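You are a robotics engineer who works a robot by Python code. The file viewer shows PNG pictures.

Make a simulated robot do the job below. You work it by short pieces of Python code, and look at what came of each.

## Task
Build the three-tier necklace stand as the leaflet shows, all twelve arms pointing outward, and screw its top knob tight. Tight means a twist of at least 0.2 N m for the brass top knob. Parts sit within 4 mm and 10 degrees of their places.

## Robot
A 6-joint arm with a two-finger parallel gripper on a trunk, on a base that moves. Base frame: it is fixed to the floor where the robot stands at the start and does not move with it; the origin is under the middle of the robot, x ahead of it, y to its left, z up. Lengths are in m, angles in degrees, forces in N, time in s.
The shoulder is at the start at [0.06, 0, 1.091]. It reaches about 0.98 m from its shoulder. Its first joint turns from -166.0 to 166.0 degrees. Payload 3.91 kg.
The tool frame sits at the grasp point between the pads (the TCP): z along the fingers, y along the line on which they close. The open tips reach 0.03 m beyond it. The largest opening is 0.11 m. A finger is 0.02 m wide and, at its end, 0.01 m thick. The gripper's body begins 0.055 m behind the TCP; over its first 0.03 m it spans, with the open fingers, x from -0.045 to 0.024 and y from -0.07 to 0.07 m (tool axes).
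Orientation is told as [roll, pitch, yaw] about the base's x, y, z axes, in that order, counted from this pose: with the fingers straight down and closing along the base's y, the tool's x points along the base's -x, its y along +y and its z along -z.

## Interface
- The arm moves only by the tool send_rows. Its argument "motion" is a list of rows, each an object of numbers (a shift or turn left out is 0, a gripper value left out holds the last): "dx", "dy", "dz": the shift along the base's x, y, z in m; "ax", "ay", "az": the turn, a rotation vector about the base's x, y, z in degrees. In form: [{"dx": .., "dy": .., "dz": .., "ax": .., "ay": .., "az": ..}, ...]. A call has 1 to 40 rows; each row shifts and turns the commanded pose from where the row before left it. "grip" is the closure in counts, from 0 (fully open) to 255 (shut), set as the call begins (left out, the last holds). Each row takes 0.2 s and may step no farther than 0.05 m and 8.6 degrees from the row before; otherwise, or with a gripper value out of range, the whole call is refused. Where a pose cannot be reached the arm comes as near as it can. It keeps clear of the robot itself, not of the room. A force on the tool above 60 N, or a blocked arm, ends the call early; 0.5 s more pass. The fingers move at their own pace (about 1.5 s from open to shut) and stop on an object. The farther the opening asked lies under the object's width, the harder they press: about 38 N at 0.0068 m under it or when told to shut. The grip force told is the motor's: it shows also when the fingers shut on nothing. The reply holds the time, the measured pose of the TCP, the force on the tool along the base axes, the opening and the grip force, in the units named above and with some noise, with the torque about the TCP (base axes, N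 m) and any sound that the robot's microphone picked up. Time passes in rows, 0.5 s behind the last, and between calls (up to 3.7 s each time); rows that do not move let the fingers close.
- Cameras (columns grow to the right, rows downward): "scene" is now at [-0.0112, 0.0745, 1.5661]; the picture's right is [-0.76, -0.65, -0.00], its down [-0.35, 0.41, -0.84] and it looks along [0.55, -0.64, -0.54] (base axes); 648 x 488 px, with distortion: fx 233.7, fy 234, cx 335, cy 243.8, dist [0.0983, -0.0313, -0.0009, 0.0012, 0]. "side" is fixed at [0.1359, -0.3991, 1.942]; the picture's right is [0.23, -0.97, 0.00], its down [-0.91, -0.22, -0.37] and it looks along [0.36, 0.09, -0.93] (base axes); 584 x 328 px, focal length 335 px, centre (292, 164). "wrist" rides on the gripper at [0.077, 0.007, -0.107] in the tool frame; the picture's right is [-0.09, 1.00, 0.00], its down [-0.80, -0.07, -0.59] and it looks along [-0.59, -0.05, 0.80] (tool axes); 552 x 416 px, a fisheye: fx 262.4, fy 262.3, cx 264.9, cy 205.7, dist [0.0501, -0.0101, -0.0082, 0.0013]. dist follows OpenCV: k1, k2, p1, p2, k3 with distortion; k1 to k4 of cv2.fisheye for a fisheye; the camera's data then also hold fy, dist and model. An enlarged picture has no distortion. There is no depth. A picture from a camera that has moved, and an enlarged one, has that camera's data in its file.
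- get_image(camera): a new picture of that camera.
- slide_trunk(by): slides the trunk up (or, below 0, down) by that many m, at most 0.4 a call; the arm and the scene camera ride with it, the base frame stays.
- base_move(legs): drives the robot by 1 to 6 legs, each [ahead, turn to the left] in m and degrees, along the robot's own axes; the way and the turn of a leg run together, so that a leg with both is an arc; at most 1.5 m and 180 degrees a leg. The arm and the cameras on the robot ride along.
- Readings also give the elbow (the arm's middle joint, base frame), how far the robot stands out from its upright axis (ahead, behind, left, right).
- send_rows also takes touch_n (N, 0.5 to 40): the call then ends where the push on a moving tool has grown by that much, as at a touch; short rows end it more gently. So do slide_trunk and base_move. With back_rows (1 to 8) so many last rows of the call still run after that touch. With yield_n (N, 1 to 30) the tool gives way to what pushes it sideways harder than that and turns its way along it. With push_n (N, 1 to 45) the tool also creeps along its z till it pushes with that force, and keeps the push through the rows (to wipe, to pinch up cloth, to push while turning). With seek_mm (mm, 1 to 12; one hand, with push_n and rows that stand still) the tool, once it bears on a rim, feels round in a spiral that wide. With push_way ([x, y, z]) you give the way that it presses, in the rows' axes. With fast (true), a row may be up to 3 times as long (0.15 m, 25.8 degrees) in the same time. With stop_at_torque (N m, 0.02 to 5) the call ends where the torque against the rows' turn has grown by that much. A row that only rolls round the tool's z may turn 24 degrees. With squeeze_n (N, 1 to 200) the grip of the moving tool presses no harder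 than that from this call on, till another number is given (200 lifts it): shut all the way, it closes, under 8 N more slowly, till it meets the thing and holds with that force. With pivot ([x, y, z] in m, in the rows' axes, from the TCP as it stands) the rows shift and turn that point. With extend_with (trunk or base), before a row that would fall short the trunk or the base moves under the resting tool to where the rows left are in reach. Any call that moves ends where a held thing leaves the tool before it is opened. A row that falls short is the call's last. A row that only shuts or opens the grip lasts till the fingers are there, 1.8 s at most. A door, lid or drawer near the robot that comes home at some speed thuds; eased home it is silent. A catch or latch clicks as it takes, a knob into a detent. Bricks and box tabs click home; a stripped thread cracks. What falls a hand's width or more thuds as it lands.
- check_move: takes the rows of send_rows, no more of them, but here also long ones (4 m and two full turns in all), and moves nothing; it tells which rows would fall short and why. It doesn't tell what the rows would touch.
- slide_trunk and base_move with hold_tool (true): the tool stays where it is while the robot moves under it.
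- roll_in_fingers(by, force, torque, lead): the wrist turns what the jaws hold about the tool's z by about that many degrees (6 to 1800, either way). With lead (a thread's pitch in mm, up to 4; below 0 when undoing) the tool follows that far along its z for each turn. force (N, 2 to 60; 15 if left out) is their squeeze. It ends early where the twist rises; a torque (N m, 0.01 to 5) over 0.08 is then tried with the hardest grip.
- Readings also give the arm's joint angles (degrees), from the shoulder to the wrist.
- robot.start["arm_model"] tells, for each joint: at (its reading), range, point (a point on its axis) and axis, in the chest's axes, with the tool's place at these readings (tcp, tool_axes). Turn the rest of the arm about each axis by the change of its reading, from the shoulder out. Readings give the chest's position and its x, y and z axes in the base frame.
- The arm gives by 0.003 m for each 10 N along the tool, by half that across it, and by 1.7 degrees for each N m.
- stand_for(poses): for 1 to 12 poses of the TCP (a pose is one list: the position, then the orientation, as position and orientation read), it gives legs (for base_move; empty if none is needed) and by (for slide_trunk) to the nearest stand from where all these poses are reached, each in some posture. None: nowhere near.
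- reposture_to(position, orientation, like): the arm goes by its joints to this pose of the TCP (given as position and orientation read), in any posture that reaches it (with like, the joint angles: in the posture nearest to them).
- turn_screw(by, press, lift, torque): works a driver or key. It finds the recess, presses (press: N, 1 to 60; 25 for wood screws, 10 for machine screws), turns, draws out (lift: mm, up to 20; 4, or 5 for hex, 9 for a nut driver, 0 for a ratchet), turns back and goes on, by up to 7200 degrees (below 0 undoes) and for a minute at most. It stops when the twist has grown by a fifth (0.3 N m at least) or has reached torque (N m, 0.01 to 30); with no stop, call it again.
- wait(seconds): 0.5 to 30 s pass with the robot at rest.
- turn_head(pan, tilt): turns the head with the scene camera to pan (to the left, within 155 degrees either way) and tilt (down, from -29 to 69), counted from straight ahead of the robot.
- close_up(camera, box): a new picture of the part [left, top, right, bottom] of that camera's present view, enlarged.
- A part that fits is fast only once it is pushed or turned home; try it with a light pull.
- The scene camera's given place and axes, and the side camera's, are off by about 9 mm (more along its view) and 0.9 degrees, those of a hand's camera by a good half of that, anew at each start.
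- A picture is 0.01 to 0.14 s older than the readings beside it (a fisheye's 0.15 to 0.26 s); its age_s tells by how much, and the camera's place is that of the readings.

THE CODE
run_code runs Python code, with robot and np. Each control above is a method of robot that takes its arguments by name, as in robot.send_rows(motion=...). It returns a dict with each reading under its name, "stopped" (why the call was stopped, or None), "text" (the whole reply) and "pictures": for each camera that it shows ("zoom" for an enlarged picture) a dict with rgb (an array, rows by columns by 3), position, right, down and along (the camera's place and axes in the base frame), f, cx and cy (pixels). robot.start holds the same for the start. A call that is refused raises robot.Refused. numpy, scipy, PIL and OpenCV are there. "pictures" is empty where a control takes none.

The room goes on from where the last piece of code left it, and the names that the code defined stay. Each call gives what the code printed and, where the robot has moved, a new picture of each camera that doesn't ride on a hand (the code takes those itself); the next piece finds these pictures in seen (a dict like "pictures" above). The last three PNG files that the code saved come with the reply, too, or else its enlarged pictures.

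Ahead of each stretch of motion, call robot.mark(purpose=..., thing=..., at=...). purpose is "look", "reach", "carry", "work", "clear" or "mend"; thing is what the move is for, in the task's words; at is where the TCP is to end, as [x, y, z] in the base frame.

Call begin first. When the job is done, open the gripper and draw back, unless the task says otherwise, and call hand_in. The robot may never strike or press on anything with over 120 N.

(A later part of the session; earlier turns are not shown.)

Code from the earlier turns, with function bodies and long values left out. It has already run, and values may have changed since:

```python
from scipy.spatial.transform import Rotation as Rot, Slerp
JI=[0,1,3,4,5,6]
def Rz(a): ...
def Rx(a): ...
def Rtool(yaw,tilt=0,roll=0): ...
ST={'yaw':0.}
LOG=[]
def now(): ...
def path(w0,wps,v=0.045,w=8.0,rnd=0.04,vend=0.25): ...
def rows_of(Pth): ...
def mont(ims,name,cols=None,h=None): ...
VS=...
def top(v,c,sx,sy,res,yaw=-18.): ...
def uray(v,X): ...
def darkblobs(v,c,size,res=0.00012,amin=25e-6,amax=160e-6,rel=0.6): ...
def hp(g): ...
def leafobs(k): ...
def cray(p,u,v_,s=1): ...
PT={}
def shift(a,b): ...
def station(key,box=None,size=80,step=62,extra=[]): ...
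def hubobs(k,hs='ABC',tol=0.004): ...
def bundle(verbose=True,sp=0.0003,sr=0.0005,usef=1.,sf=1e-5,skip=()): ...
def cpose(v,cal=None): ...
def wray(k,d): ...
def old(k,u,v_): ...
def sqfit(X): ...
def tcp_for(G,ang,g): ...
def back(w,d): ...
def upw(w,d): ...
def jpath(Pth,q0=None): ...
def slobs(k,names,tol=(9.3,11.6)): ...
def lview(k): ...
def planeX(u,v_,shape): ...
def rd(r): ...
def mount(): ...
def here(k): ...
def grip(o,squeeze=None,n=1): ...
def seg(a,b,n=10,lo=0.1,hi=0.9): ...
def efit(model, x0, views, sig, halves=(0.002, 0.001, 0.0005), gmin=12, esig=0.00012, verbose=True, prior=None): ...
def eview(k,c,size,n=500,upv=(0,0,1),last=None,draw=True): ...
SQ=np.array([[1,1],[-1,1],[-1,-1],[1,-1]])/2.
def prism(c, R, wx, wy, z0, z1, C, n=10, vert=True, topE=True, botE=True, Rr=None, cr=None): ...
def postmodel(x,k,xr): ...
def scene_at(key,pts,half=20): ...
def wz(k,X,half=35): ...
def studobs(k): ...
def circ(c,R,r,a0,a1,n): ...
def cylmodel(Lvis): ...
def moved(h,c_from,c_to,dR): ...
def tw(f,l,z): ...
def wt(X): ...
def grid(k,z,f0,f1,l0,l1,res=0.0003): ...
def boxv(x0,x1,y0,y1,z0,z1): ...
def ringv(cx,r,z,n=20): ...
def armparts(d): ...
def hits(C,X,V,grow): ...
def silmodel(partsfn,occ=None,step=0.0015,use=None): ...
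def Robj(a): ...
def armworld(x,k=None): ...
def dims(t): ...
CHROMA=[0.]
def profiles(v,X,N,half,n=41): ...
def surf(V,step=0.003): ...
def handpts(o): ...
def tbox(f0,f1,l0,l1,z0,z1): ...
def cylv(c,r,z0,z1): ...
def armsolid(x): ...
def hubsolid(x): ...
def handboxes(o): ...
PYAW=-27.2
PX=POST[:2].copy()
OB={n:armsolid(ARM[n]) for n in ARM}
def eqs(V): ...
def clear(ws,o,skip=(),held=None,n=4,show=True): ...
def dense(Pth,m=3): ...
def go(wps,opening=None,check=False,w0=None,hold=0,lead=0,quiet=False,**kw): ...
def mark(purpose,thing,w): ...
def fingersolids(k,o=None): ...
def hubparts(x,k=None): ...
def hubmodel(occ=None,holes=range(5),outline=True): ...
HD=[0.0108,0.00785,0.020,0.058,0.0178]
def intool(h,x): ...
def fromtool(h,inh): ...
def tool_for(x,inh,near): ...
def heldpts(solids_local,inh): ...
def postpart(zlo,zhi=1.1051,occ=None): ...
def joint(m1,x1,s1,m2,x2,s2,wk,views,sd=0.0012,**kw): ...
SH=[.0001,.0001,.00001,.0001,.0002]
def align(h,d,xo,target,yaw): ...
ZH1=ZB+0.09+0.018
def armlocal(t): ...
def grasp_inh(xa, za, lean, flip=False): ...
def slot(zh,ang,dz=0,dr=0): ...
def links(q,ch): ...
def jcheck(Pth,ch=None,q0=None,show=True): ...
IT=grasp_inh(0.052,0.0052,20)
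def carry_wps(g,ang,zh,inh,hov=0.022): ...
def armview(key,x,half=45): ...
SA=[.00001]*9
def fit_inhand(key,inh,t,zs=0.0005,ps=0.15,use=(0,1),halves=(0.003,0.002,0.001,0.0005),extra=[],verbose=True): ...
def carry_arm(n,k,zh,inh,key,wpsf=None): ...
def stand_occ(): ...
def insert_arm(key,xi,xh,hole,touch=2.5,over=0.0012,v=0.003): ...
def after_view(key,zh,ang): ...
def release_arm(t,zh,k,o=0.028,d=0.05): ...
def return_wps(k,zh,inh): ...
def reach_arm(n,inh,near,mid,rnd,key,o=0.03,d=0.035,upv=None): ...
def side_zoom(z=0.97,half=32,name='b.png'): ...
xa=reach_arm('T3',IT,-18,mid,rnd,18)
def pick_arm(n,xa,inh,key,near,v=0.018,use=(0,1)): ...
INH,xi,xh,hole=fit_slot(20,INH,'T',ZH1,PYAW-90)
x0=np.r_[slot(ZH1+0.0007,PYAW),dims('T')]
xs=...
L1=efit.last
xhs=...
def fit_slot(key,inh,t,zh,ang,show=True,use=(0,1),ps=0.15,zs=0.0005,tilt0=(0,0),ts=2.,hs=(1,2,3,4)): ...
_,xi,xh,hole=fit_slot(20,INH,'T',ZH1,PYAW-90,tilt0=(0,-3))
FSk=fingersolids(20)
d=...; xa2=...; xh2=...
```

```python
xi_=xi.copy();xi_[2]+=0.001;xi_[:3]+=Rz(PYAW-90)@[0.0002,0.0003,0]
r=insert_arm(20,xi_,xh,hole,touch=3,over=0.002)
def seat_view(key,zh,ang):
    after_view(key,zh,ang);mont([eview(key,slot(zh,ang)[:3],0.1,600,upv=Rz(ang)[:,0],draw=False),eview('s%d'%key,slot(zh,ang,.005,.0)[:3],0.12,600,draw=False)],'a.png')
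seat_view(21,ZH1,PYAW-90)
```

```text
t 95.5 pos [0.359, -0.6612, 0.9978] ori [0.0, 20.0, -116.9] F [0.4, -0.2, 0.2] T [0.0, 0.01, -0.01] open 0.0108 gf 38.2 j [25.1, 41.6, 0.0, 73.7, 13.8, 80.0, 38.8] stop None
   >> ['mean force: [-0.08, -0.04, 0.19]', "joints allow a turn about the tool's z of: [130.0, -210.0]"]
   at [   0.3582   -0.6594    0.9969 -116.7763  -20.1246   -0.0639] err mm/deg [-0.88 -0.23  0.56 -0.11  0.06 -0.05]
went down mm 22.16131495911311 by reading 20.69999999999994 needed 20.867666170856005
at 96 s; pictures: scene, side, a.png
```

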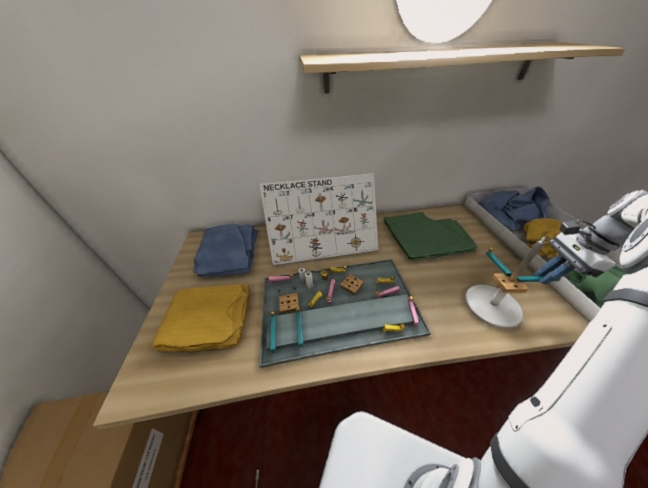

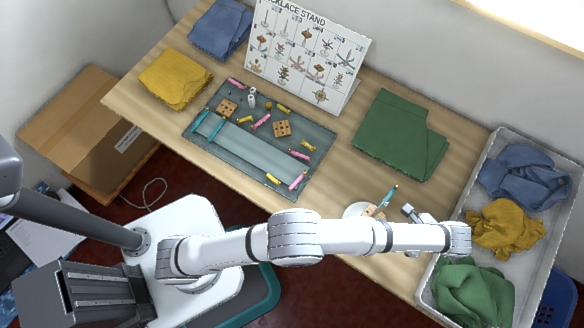

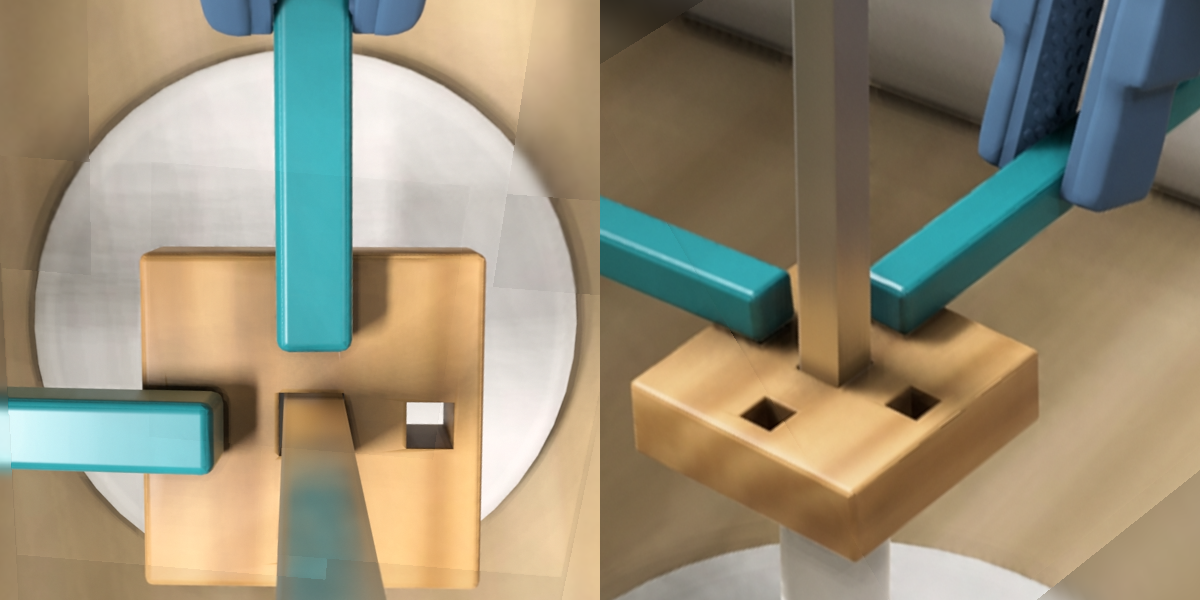

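```python
release_arm('T',ZH1,-1)
mid,rnd=return_wps(-1,ZH1,IT);xa=reach_arm('T2',IT,-18,mid,rnd,22);side_zoom(half=40)
```

```text
n 29 jmin [-54.  26.  38.  -8.  65. -24.] jmax [ 26.  54.  99.  13. 108.  39.] maxstep [ 5.  5. 10.  2.  5.  6.] err 0.0000 forearm-post 0.092
  clear: f--T2 16.9@58, f+-T2 16.9@58, f--onT-1 19.3@0, f+-onT-1 19.3@0
  clear: f--platform 1.7@4, f+-platform 1.8@4, f--T2 9.0@4, f+-T2 9.0@3
t 103.9 pos [0.63, -0.0324, 0.9277] ori [-0.2, 19.7, -18.5] F [-0.7, 0.5, -0.2] T [-0.03, 0.0, -0.03] open 0.0304 gf 0.0 j [-54.0, 34.4, 0.0, 99.2, 8.4, 64.9, 18.9] stop None
   >> ['mean force: [-0.25, 0.21, 0.21]', "joints allow a turn about the tool's z of: [150.0, -190.0]"]
   at [  0.6309  -0.032    0.9276 -18.4223 -19.7958  -0.231 ] err mm/deg [ 0.31 -1.79 -0.46 -0.47  0.25 -0.39]
found [-1.7886  0.5175 -0.4709 -0.0149 -0.0238  0.0318] n 55 sd [0.0419 0.0478 0.1597]
at 104 s; pictures: scene, side, a.png, b.png
```

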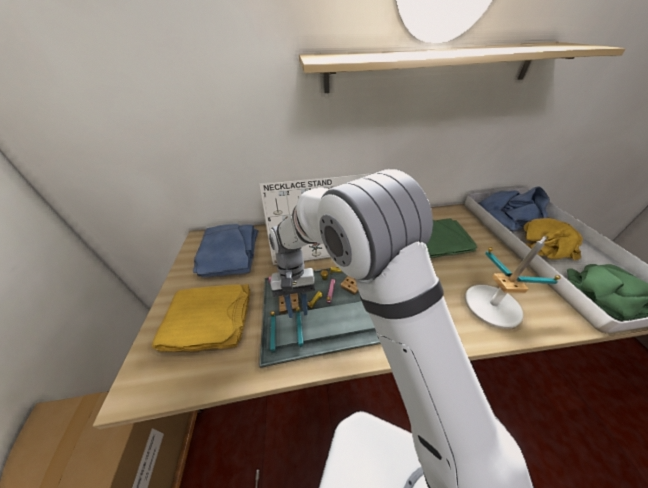

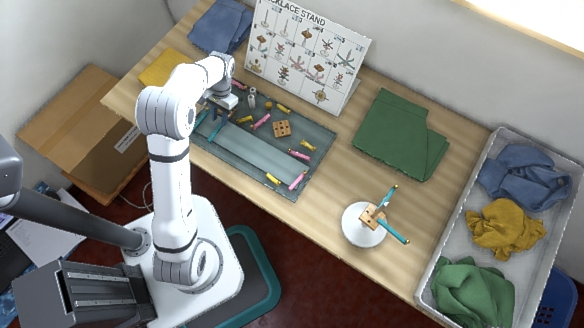

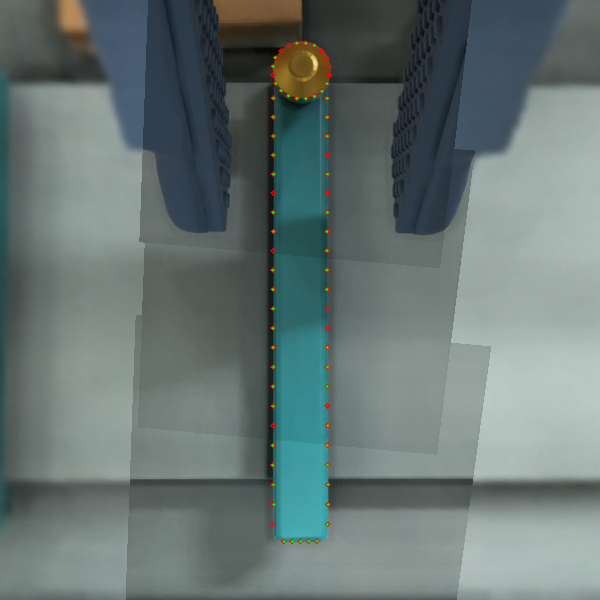

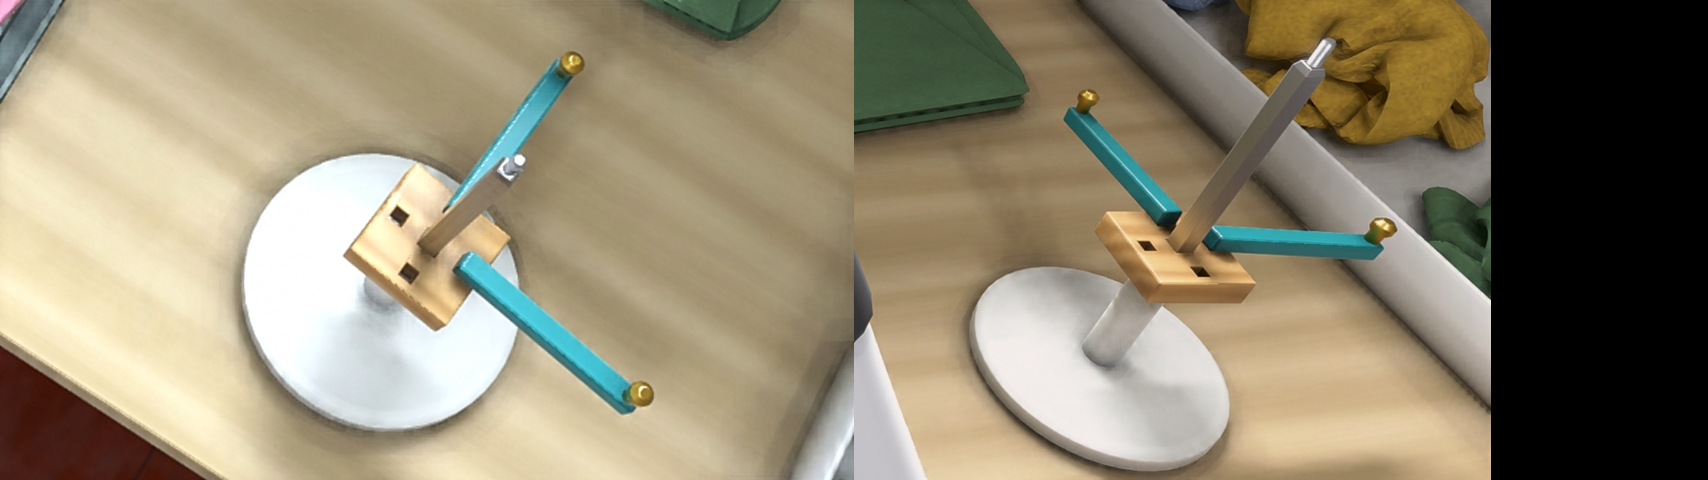

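```python
def hub_state(zh,views=('sd','sx')):
    CHROMA[0]=0.7;occ=[V.mean(0)+(V-V.mean(0))*1.1 for V in stand_occ()]
    x=efit(hubmodel(lambda k:occ,holes=(1,2,3,4)),np.r_[PX,zh,PYAW,0,0,HD],list(views),[.001]*3+[1,3,3]+SH,halves=(0.003,0.002,0.001,0.0006),verbose=False);print('hub state',x[:6]);return x
def tilt_for(xs,k): return Rot.from_matrix(Robj(xs[3:6])@Rz(90*k)).as_euler('ZYX',degrees=True)[1:]
def pick_arm(n,xa,inh,key,near,v=0.018,use=(0,1),zs=0.00015):
    g=tool_for(xa,inh,near);go([g],v=v,quiet=True);r=grip(0);assert 0.0095<r['opening']<0.0125
    armview(key,xa);CHROMA[0]=1
    h=here(key);xq=fromtool(h,inh);xq[4]=xa[4];ih=intool(h,xq)
    return fit_inhand(key,ih,n[0],use=use,zs=zs)
HS=hub_state(ZH1)
INH,xi=pick_arm('T2',xa,IT,23,-18)
v=carry_arm('T2',1,ZH1,INH,24)
_,xi,xh,hole=fit_slot(24,INH,'T',ZH1,PYAW+90,zs=0.00015,tilt0=tilt_for(HS,1),ts=1.)
```

```text
hub state [  0.3974  -0.5884   0.9643 -26.4804   4.358    4.4671]
t 106.0 pos [0.617, -0.0263, 0.8946] ori [0.4, 20.2, -17.9] F [0.5, -0.2, 0.2] T [-0.01, 0.01, -0.01] open 0.0108 gf 37.8 j [-54.6, 36.2, 0.0, 102.4, 9.6, 60.2, 17.6] stop None
   >> ['mean force: [-0.05, -0.05, -0.02]', "joints allow a turn about the tool's z of: [150.0, -190.0]"]
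in hand vs prior mm [0.047  0.0875 0.044 ] deg [ 0.0352  0.0075 -0.1   ] n 23
  n 17 jmin [-55.  13. 101. -26.  48. -93.] jmax [ -2.  37. 112.  10.  69.  18.] maxstep [ 5.  3.  2.  4.  3. 11.] err 0.0000 forearm-post 0.116
  clear: held-hub1 7.0@30, held-post 9.0@30, held-onT0 11.7@30, held-platform 22.9@0
t 109.9 pos [0.4343, -0.5167, 1.0211] ori [-0.2, 19.8, 62.5] F [0.0, -0.2, 0.1] T [0.01, 0.0, -0.03] open 0.0108 gf 38.0 j [-1.0, 17.7, 0.0, 110.1, -25.4, 47.8, -93.7] stop None
   >> ['mean force: [0.04, -0.17, 0.04]', "joints allow a turn about the tool's z of: [260.0, -80.0]"]
   at [  0.4342  -0.5168   1.0202  62.5332 -20.0198  -0.2822] err mm/deg [-0.68 -2.39  1.08 -0.16  0.23 -0.28]
in hand vs prior mm [-0.1406  0.0116 -0.0048] deg [-0.0425  0.016   0.107 ] n 20
hub [ 0.3965 -0.5868  0.9645 63.223  -2.9578  3.0761] n 44 sd [0.0571 0.0601 0.2274 0.0769 0.2465 0.3865] 
arm [ 0.4057 -0.5721  0.9868 62.6233 -0.2173 -0.2607] 
tip-hole (radial,lateral,z) mm [-2.5861 -1.5944  6.2628] dyaw -0.599680491918086
at 110 s; pictures: scene, side, a.png
```

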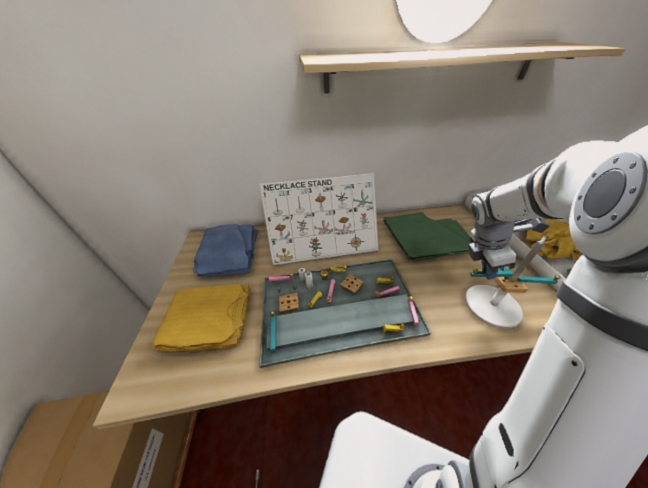

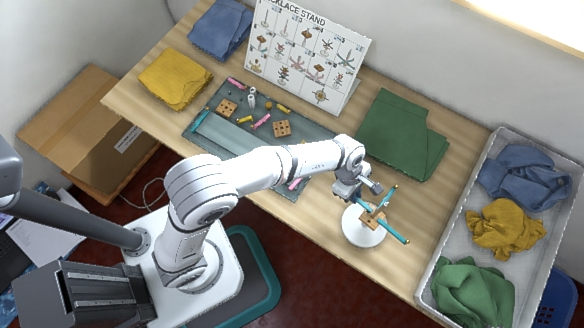

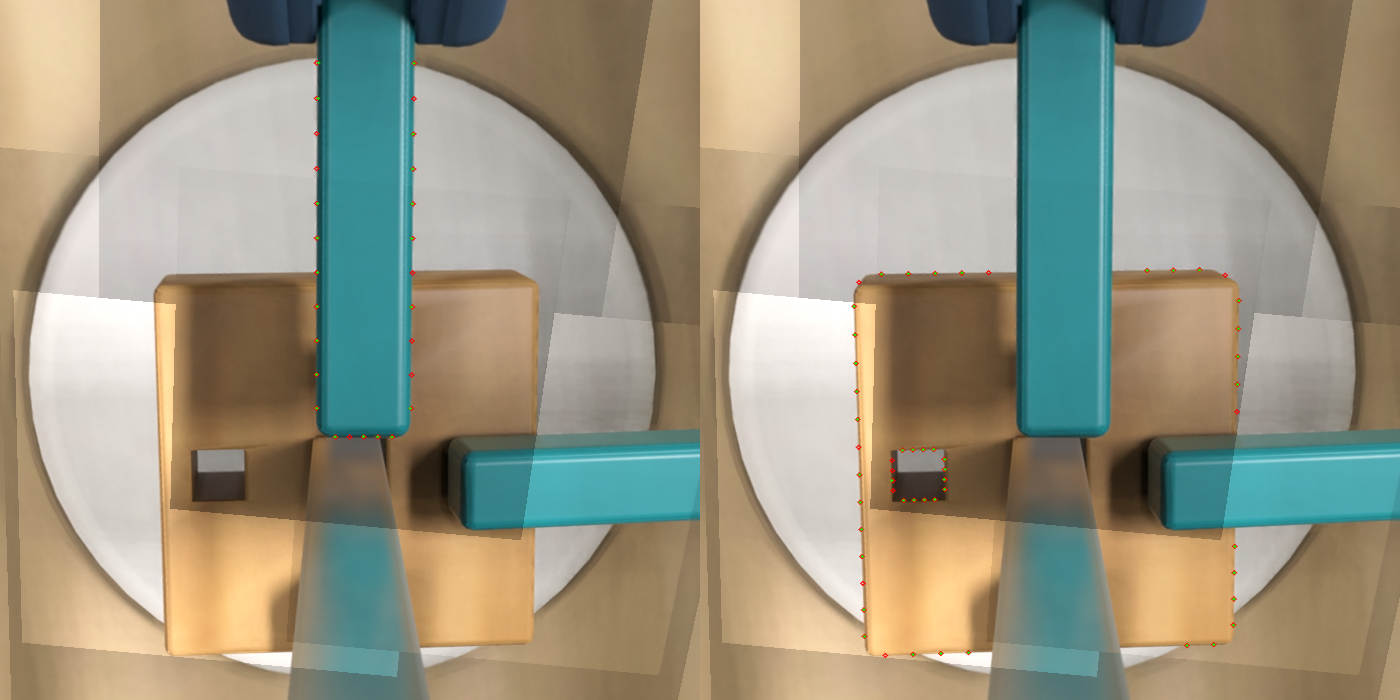

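```python
def insert_arm(key,xi,xh,hole,touch=3,over=0.002,v=0.003):
    h=here(key);dR=Rz(xh[3])@Robj(xi[3:6]).T;tg=hole+Robj(xh[3:6])@[0,0,-0.005];tg[2]=hole[2]
    w1=moved(h,xi[:3],tg+[0,0,0.015+0.003],dR);w2=upw(w1,-0.018-over-max(0,hole[2]-xh[2]))
    r=go([w1,w2],w0=h,v=v,w=1,rnd=0.001,vend=0.4,touch_n=touch,hold=2)
    print('went down mm',(h[2]-now()[2])*1e3,'by reading',(LOG[-2][2][2]-r['position'][2])*1e3,'needed',(xi[2]-xh[2])*1e3)
    return r
r=insert_arm(24,xi,xh,hole);seat_view(25,ZH1,PYAW+90)
```

```text
t 112.9 pos [0.4324, -0.5119, 0.997] ori [0.1, 20.7, 63.4] F [0.0, 1.2, 2.0] T [-0.16, 0.12, -0.01] open 0.0108 gf 37.9 j [-1.7, 19.1, 0.0, 112.5, -28.2, 44.6, -90.7] stop None
   >> ['mean force: [-0.29, 0.47, 2.86]', "joints allow a turn about the tool's z of: [260.0, -80.0]"]
   at [  0.4337  -0.5118   0.9966  63.4471 -20.8383   0.103 ] err mm/deg [ 0.15  1.21  0.89  0.22 -0.6   0.11]
went down mm 23.640094350182217 by reading 24.0999999999999 needed 22.29458844470078
at 113 s; pictures: scene, side, a.png
```

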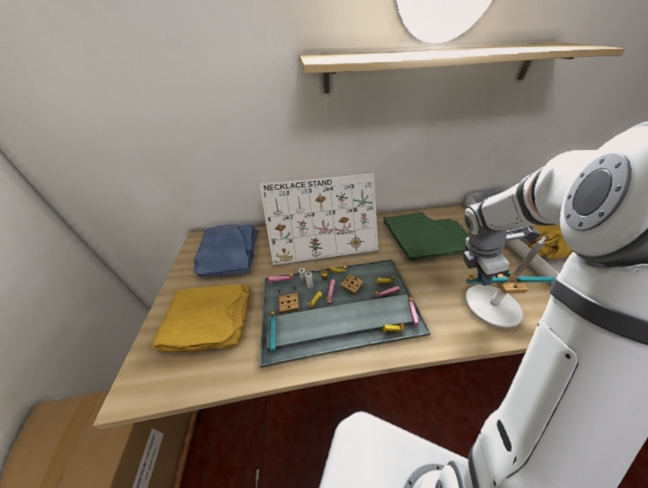

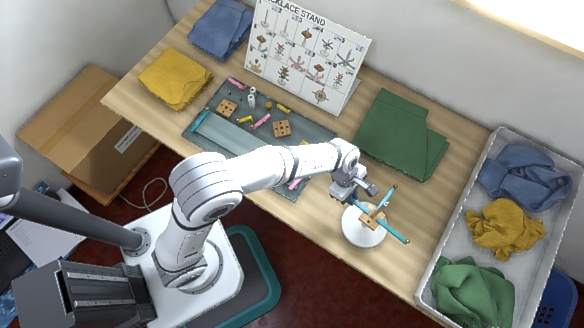

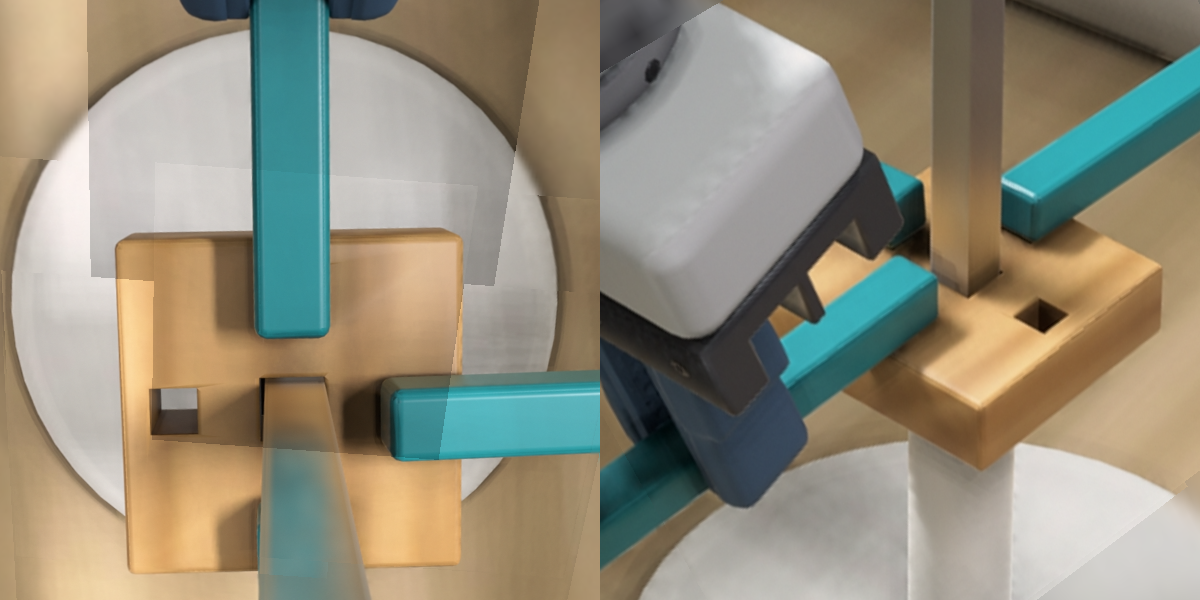

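```python
release_arm('T',ZH1,1)
mid,rnd=return_wps(1,ZH1,IT);xa=reach_arm('T1',IT,-18,mid,rnd,26);side_zoom(half=44);HS=hub_state(ZH1)
```

```text
n 17 jmin [-61.  14.  88. -25.  51. -93.] jmax [ -4.  39. 113.  11.  74.  25.] maxstep [ 5.  3.  4.  4.  3. 10.] err 0.0000 forearm-post 0.144
  clear: f--onT1 15.2@3, f+-onT1 16.7@3, f--T1 16.9@34, f+-T1 16.9@34
  clear: f--platform 1.9@4, f+-platform 1.9@4, f--T1 9.0@3, f+-T1 9.0@4
t 118.9 pos [0.652, 0.0395, 0.9293] ori [0.4, 19.9, -17.9] F [-0.6, -0.6, 0.4] T [0.0, -0.02, 0.0] open 0.03 gf 0.0 j [-60.8, 38.2, 0.0, 91.9, 11.0, 67.5, 24.3] stop None
   >> ['mean force: [0.05, 0.13, -0.05]', "joints allow a turn about the tool's z of: [140.0, -190.0]"]
   at [  0.6518   0.0405   0.9283 -17.7796 -20.036    0.3462] err mm/deg [-1.64  0.15  0.12  0.11 -0.    0.27]
found [-3.6601 -1.0235 -0.9195  0.0934  0.0074 -0.0007] n 38 sd [0.0465 0.065  0.1697]
hub state [  0.3976  -0.5876   0.9641 -26.4464   4.1402   1.5761]
at 119 s; pictures: scene, side, a.png, b.png
```

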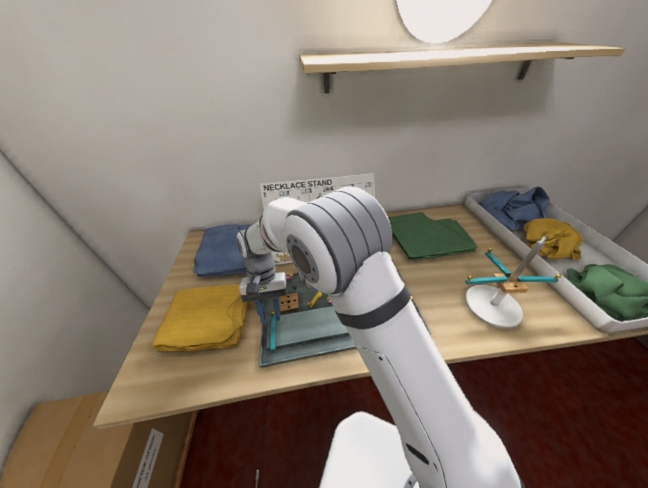

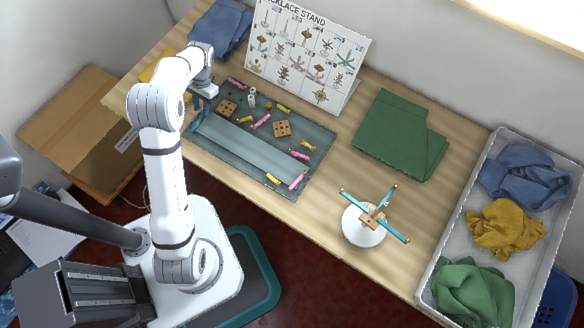

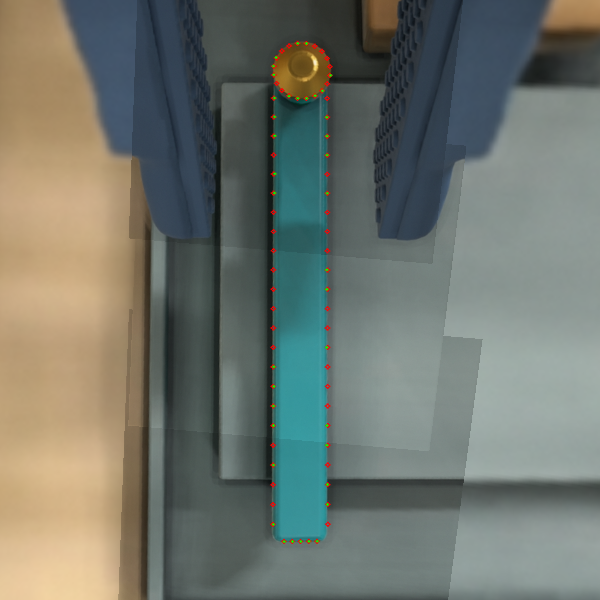

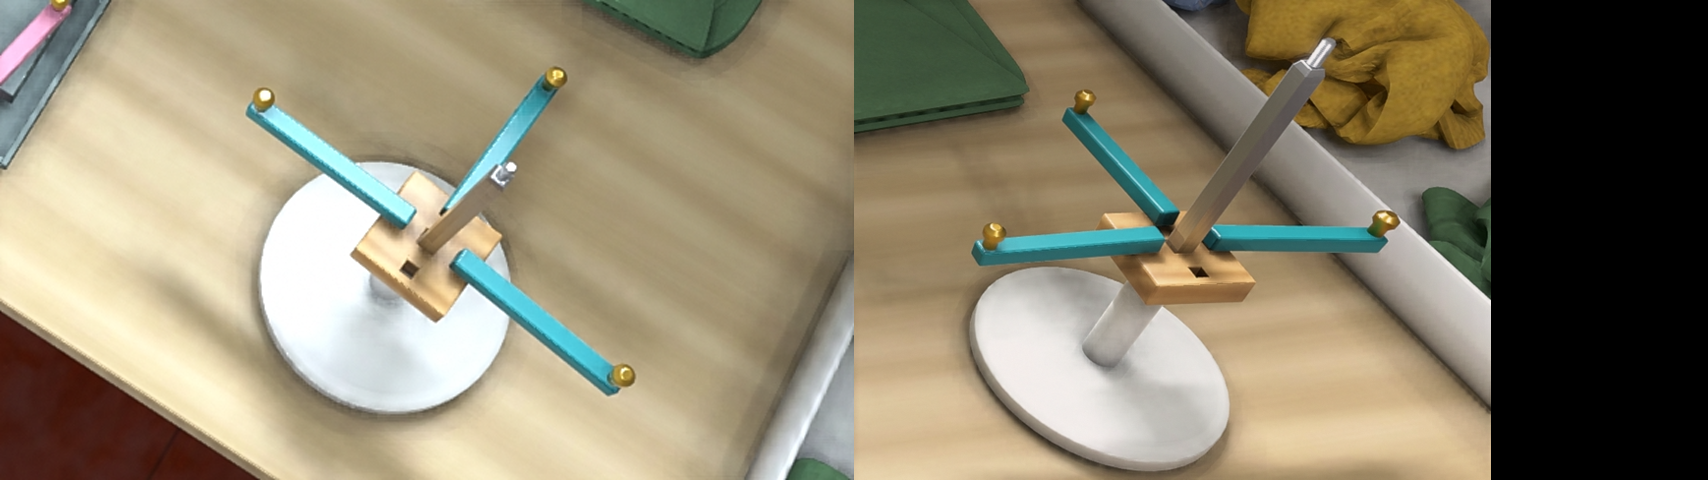

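```python
INH,xi=pick_arm('T1',xa,IT,27,-18)
v=carry_arm('T1',-2,ZH1,INH,28)
_,xi,xh,hole=fit_slot(28,INH,'T',ZH1,PYAW-180,zs=0.00015,tilt0=tilt_for(HS,-2),ts=1.)
```

```text
t 121.0 pos [0.6408, 0.0432, 0.8959] ori [-0.1, 20.0, -18.1] F [0.1, -0.9, 1.9] T [-0.03, -0.01, -0.02] open 0.0109 gf 38.3 j [-61.4, 39.8, 0.0, 95.2, 11.2, 62.7, 24.0] stop None
   >> ['mean force: [0.29, 0.54, 1.23]', "joints allow a turn about the tool's z of: [140.0, -190.0]"]
in hand vs prior mm [ 0.6875 -0.1038  0.2849] deg [ 0.0164  0.0174 -0.0552] n 20
  n 29 jmin [-61.  -2.  94.  11.  38.  24.] jmax [ 26.  40. 133.  27.  68. 118.] maxstep [4. 5. 5. 2. 3. 6.] err 0.0000 forearm-post 0.116
  clear: held-hub1 7.0@54, held-post 9.0@54, held-onT1 10.0@54, held-onT-1 10.0@54
t 127.3 pos [0.3222, -0.5489, 1.0194] ori [0.0, 20.0, 152.7] F [-0.6, 0.1, -0.6] T [0.0, -0.01, 0.01] open 0.0109 gf 38.0 j [25.9, 12.1, 0.0, 118.3, 24.0, 38.3, 115.1] stop None
   >> ['mean force: [0.05, -0.39, -0.57]', "joints allow a turn about the tool's z of: [50.0, -280.0]"]
   at [   0.3234   -0.5483    1.0205 -207.1149  -20.1531    0.1418] err mm/deg [ 0.17  1.46  1.01  0.14 -0.2   0.15]
in hand vs prior mm [0.2213 0.2821 0.098 ] deg [-0.0453  0.0065  0.1256] n 19
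hub [   0.3976   -0.5871    0.9649 -206.4169   -3.324    -0.3199] n 29 sd [0.1336 0.074  0.2324 0.0891 0.5768 0.3928] 
arm [  0.3796  -0.5774   0.9872 152.7607   0.2075   0.136 ] 
tip-hole (radial,lateral,z) mm [ 0.3658 -0.6296  6.1728] dyaw 359.1775512155091
at 127 s; pictures: scene, side, a.png
```

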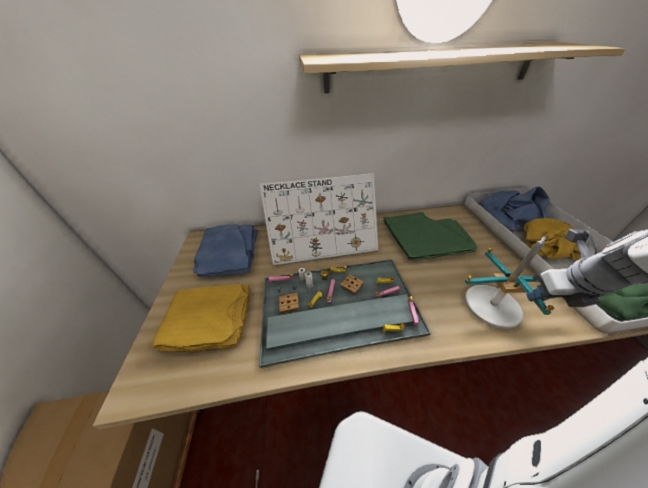

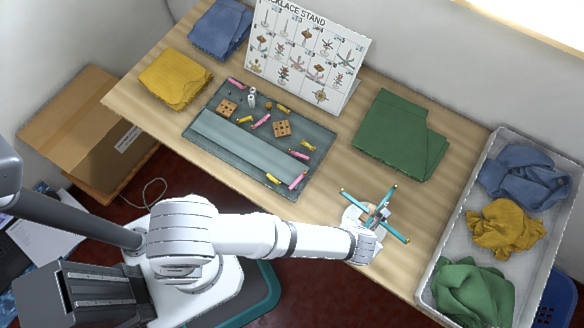

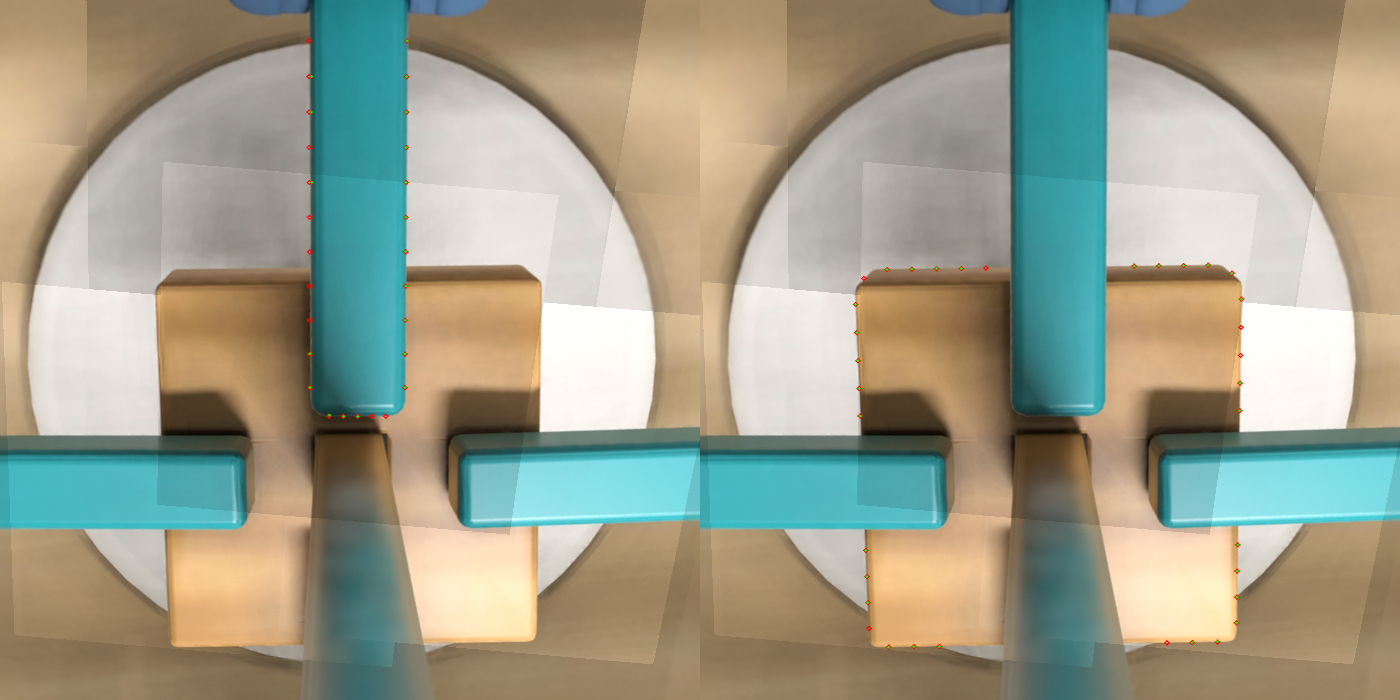

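```python
r=insert_arm(28,xi,xh,hole,over=0.0012);seat_view(29,ZH1,PYAW-180)
```

```text
t 130.1 pos [0.3223, -0.5495, 0.9991] ori [-0.3, 19.9, 153.4] F [-0.4, 0.0, 0.6] T [0.01, 0.01, 0.02] open 0.0109 gf 38.4 j [26.1, 14.3, 0.0, 119.2, 25.7, 36.1, 112.2] stop None
   >> ['mean force: [-0.85, 0.34, -0.15]', "joints allow a turn about the tool's z of: [60.0, -280.0]"]
   at [   0.3228   -0.549     0.9977 -206.3899  -19.8399   -0.2199] err mm/deg [-0.1   0.83  0.54 -0.05  0.11 -0.22]
went down mm 22.76275804869976 by reading 20.300000000000097 needed 22.332357690815208
at 130 s; pictures: scene, side, a.png
```

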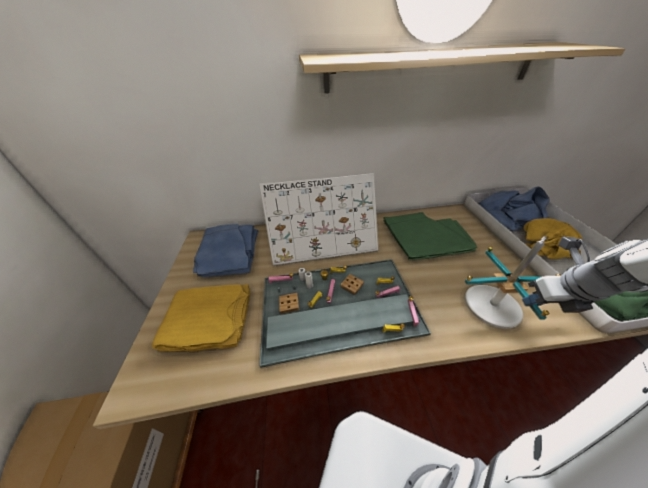

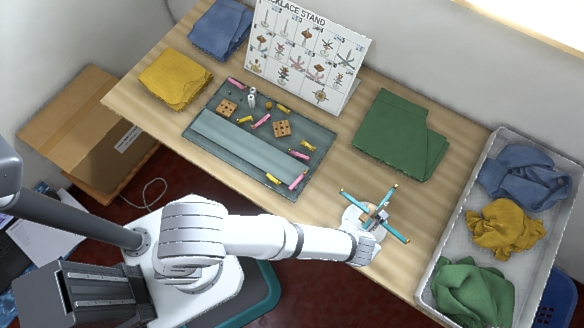

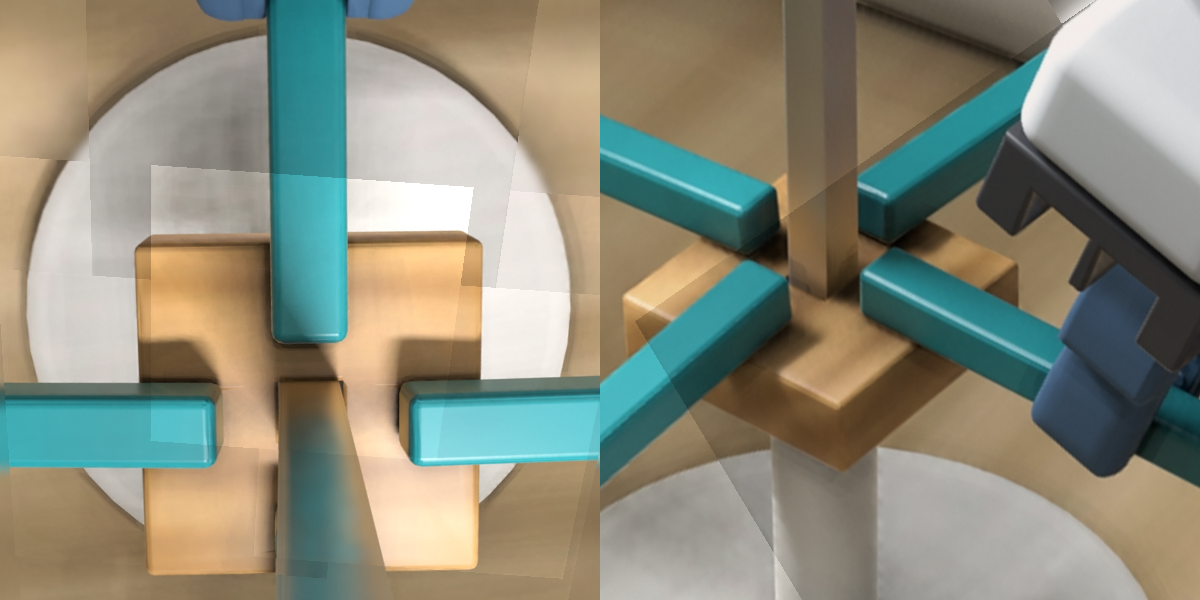

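```python
release_arm('T',ZH1,-2)
gs=tcp_for(PT['slmid']-[0,0,0.018],[-17.6,45],[0,0,0.017]);pre=back(gs,0.045);n0=now()
wps=[[0.37,-0.42,1.10,-170,-10],[0.56,-0.18,1.07,-60,20],back(gs,0.10),pre];rnd=[.05,.08,.04]
Pth=path(n0,wps,rnd=rnd);Q=jcheck(np.vstack([Pth,np.linspace(pre,gs,4)]),q0=np.array(ST['r']['joint angles'])[JI]);print(np.round(Q[::3]));clear(dense(Pth,2),0.036);clear(np.linspace(pre,gs,5),0.036)
print(robot.check_move(motion=rows_of(Pth))['text'])
```

```text
n 33 jmin [ -58.   -2.  118. -133.   21.   75.] jmax [ 28.  32. 130.  23.  61. 152.] maxstep [ 4.  5.  2. 24.  6. 20.] err 0.0000 forearm-post 0.145
[[  28.    9.  118.   23.   43.  114.]
 [  23.    5.  119.   18.   49.  110.]
 [  11.   -1.  119.   11.   59.  104.]
 [  -2.   -1.  120.    4.   61.   98.]
 [ -15.   -1.  121.   -3.   61.   91.]
 [ -28.   -0.  121.  -11.   58.   85.]
 [ -40.    1.  122.  -18.   53.   78.]
 [ -49.    4.  124.  -29.   43.   75.]
 [ -56.   10.  128.  -60.   26.   93.]
 [ -57.   21.  129. -121.   21.  142.]
 [ -56.   25.  126. -127.   22.  147.]
 [ -54.   32.  121. -133.   22.  152.]]
  clear: f--mid 12.9@58, f+-mid 12.9@58, f+-onT-2 21.3@0, f--onT-2 21.4@0
  clear: f--mid 6.9@3, f+-mid 7.0@2, f+-short 12.0@4, f--knob 17.1@4
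every row is in reach
at 132 s; pictures: scene, side
```

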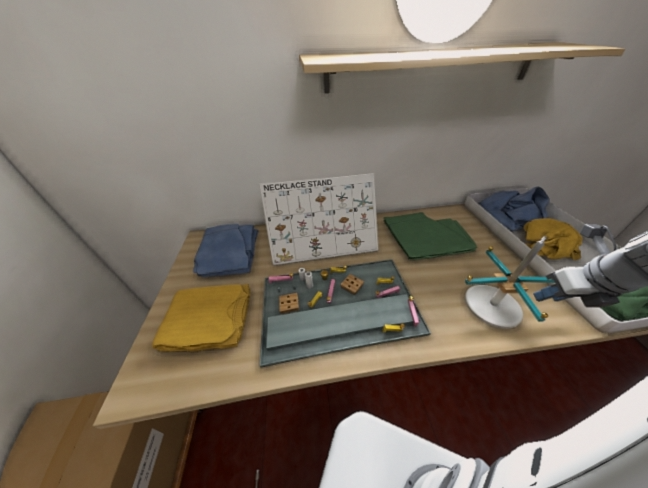

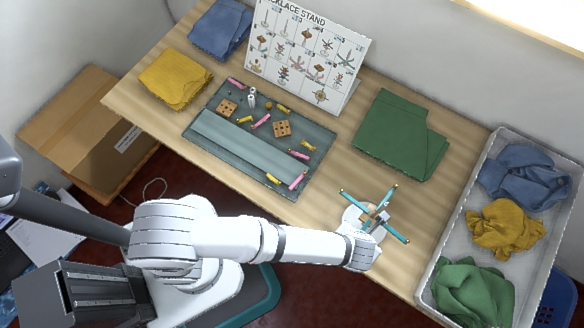

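```python
mark('reach','middle sleeve',gs);go(wps,w0=n0,rnd=rnd,opening=0.036,hold=2)
def sleeve_parts(L):
    def f(x,k=None):
        R=Rot.from_rotvec([x[3],x[4],0],degrees=True).as_matrix();V=np.vstack([ringv(0,x[5]-0.001,0.001,48),ringv(0,x[5]-0.001,L-0.001,48)]);return [(V@R.T+x[:3],0.001)]
    return f
def sleeve_top_model(L):
    def m(x,k,xr):
        c=x[:3];r=x[5];C=cpose(VS[k])[0];Cl=C-c;az=np.arctan2(Cl[1],Cl[0]);be=np.arccos(r/np.hypot(*Cl[:2]));out=[]
        for s in (1,-1):
            p=c+r*np.array([np.cos(az+s*be),np.sin(az+s*be),0]);out.append(seg(p-[0,0,0.002],p-[0,0,L],14,0,1))
        cs=[c+Rz(x[3])@np.r_[q*x[4],0] for q in SQ];out+=[seg(cs[i],cs[(i+1)%4],6,0.15,0.85) for i in range(4)]
        return np.vstack(out)
    return m
v=station(30);wz(30,PT['slmid'],30);wz(30,PT['slmid']-[0,0,0.03],50);CHROMA[0]=0
xs=efit(sleeve_top_model(0.05),[*PT['slmid'],-17.6,0.0109,0.0111],[30],[.0015,.0015,.0012,1,.00005,.00005],halves=(0.003,0.002,0.001,0.0005));print((xs[:3]-PT['slmid'])*1e3)
mont([eview(30,PT['slmid']-[0,0,.02],0.09,700)],'a.png');side_zoom(half=44);HS=hub_state(ZH1)
```

```text
t 138.5 pos [0.6992, -0.0994, 0.9347] ori [0.1, -45.1, -17.7] F [0.1, 0.0, -0.4] T [-0.04, -0.05, 0.01] open 0.0359 gf 0.0 j [-55.5, 25.4, 0.0, 126.0, -127.8, 21.8, 147.8] stop None
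   >> ['mean force: [0.0, -0.38, -0.13]', "joints allow a turn about the tool's z of: [20.0, -320.0]"]
   at [  0.698   -0.0983   0.9334 -17.5451  45.0244  -0.1085] err mm/deg [-0.85  0.43 -1.24  0.05  0.02 -0.11]
fit [  0.7398  -0.1111   0.9095 -18.0875   0.0109   0.0111] 
 sd [0.0007 0.0002 0.0002 0.731  0.     0.    ]  n,med mm [(30, 41, 0.028)]
[-0.8639  0.8742  0.7002]
hub state [  0.3971  -0.5875   0.964  -27.2303  -0.0218   0.1127]
at 139 s; pictures: scene, side, a.png, b.png
```

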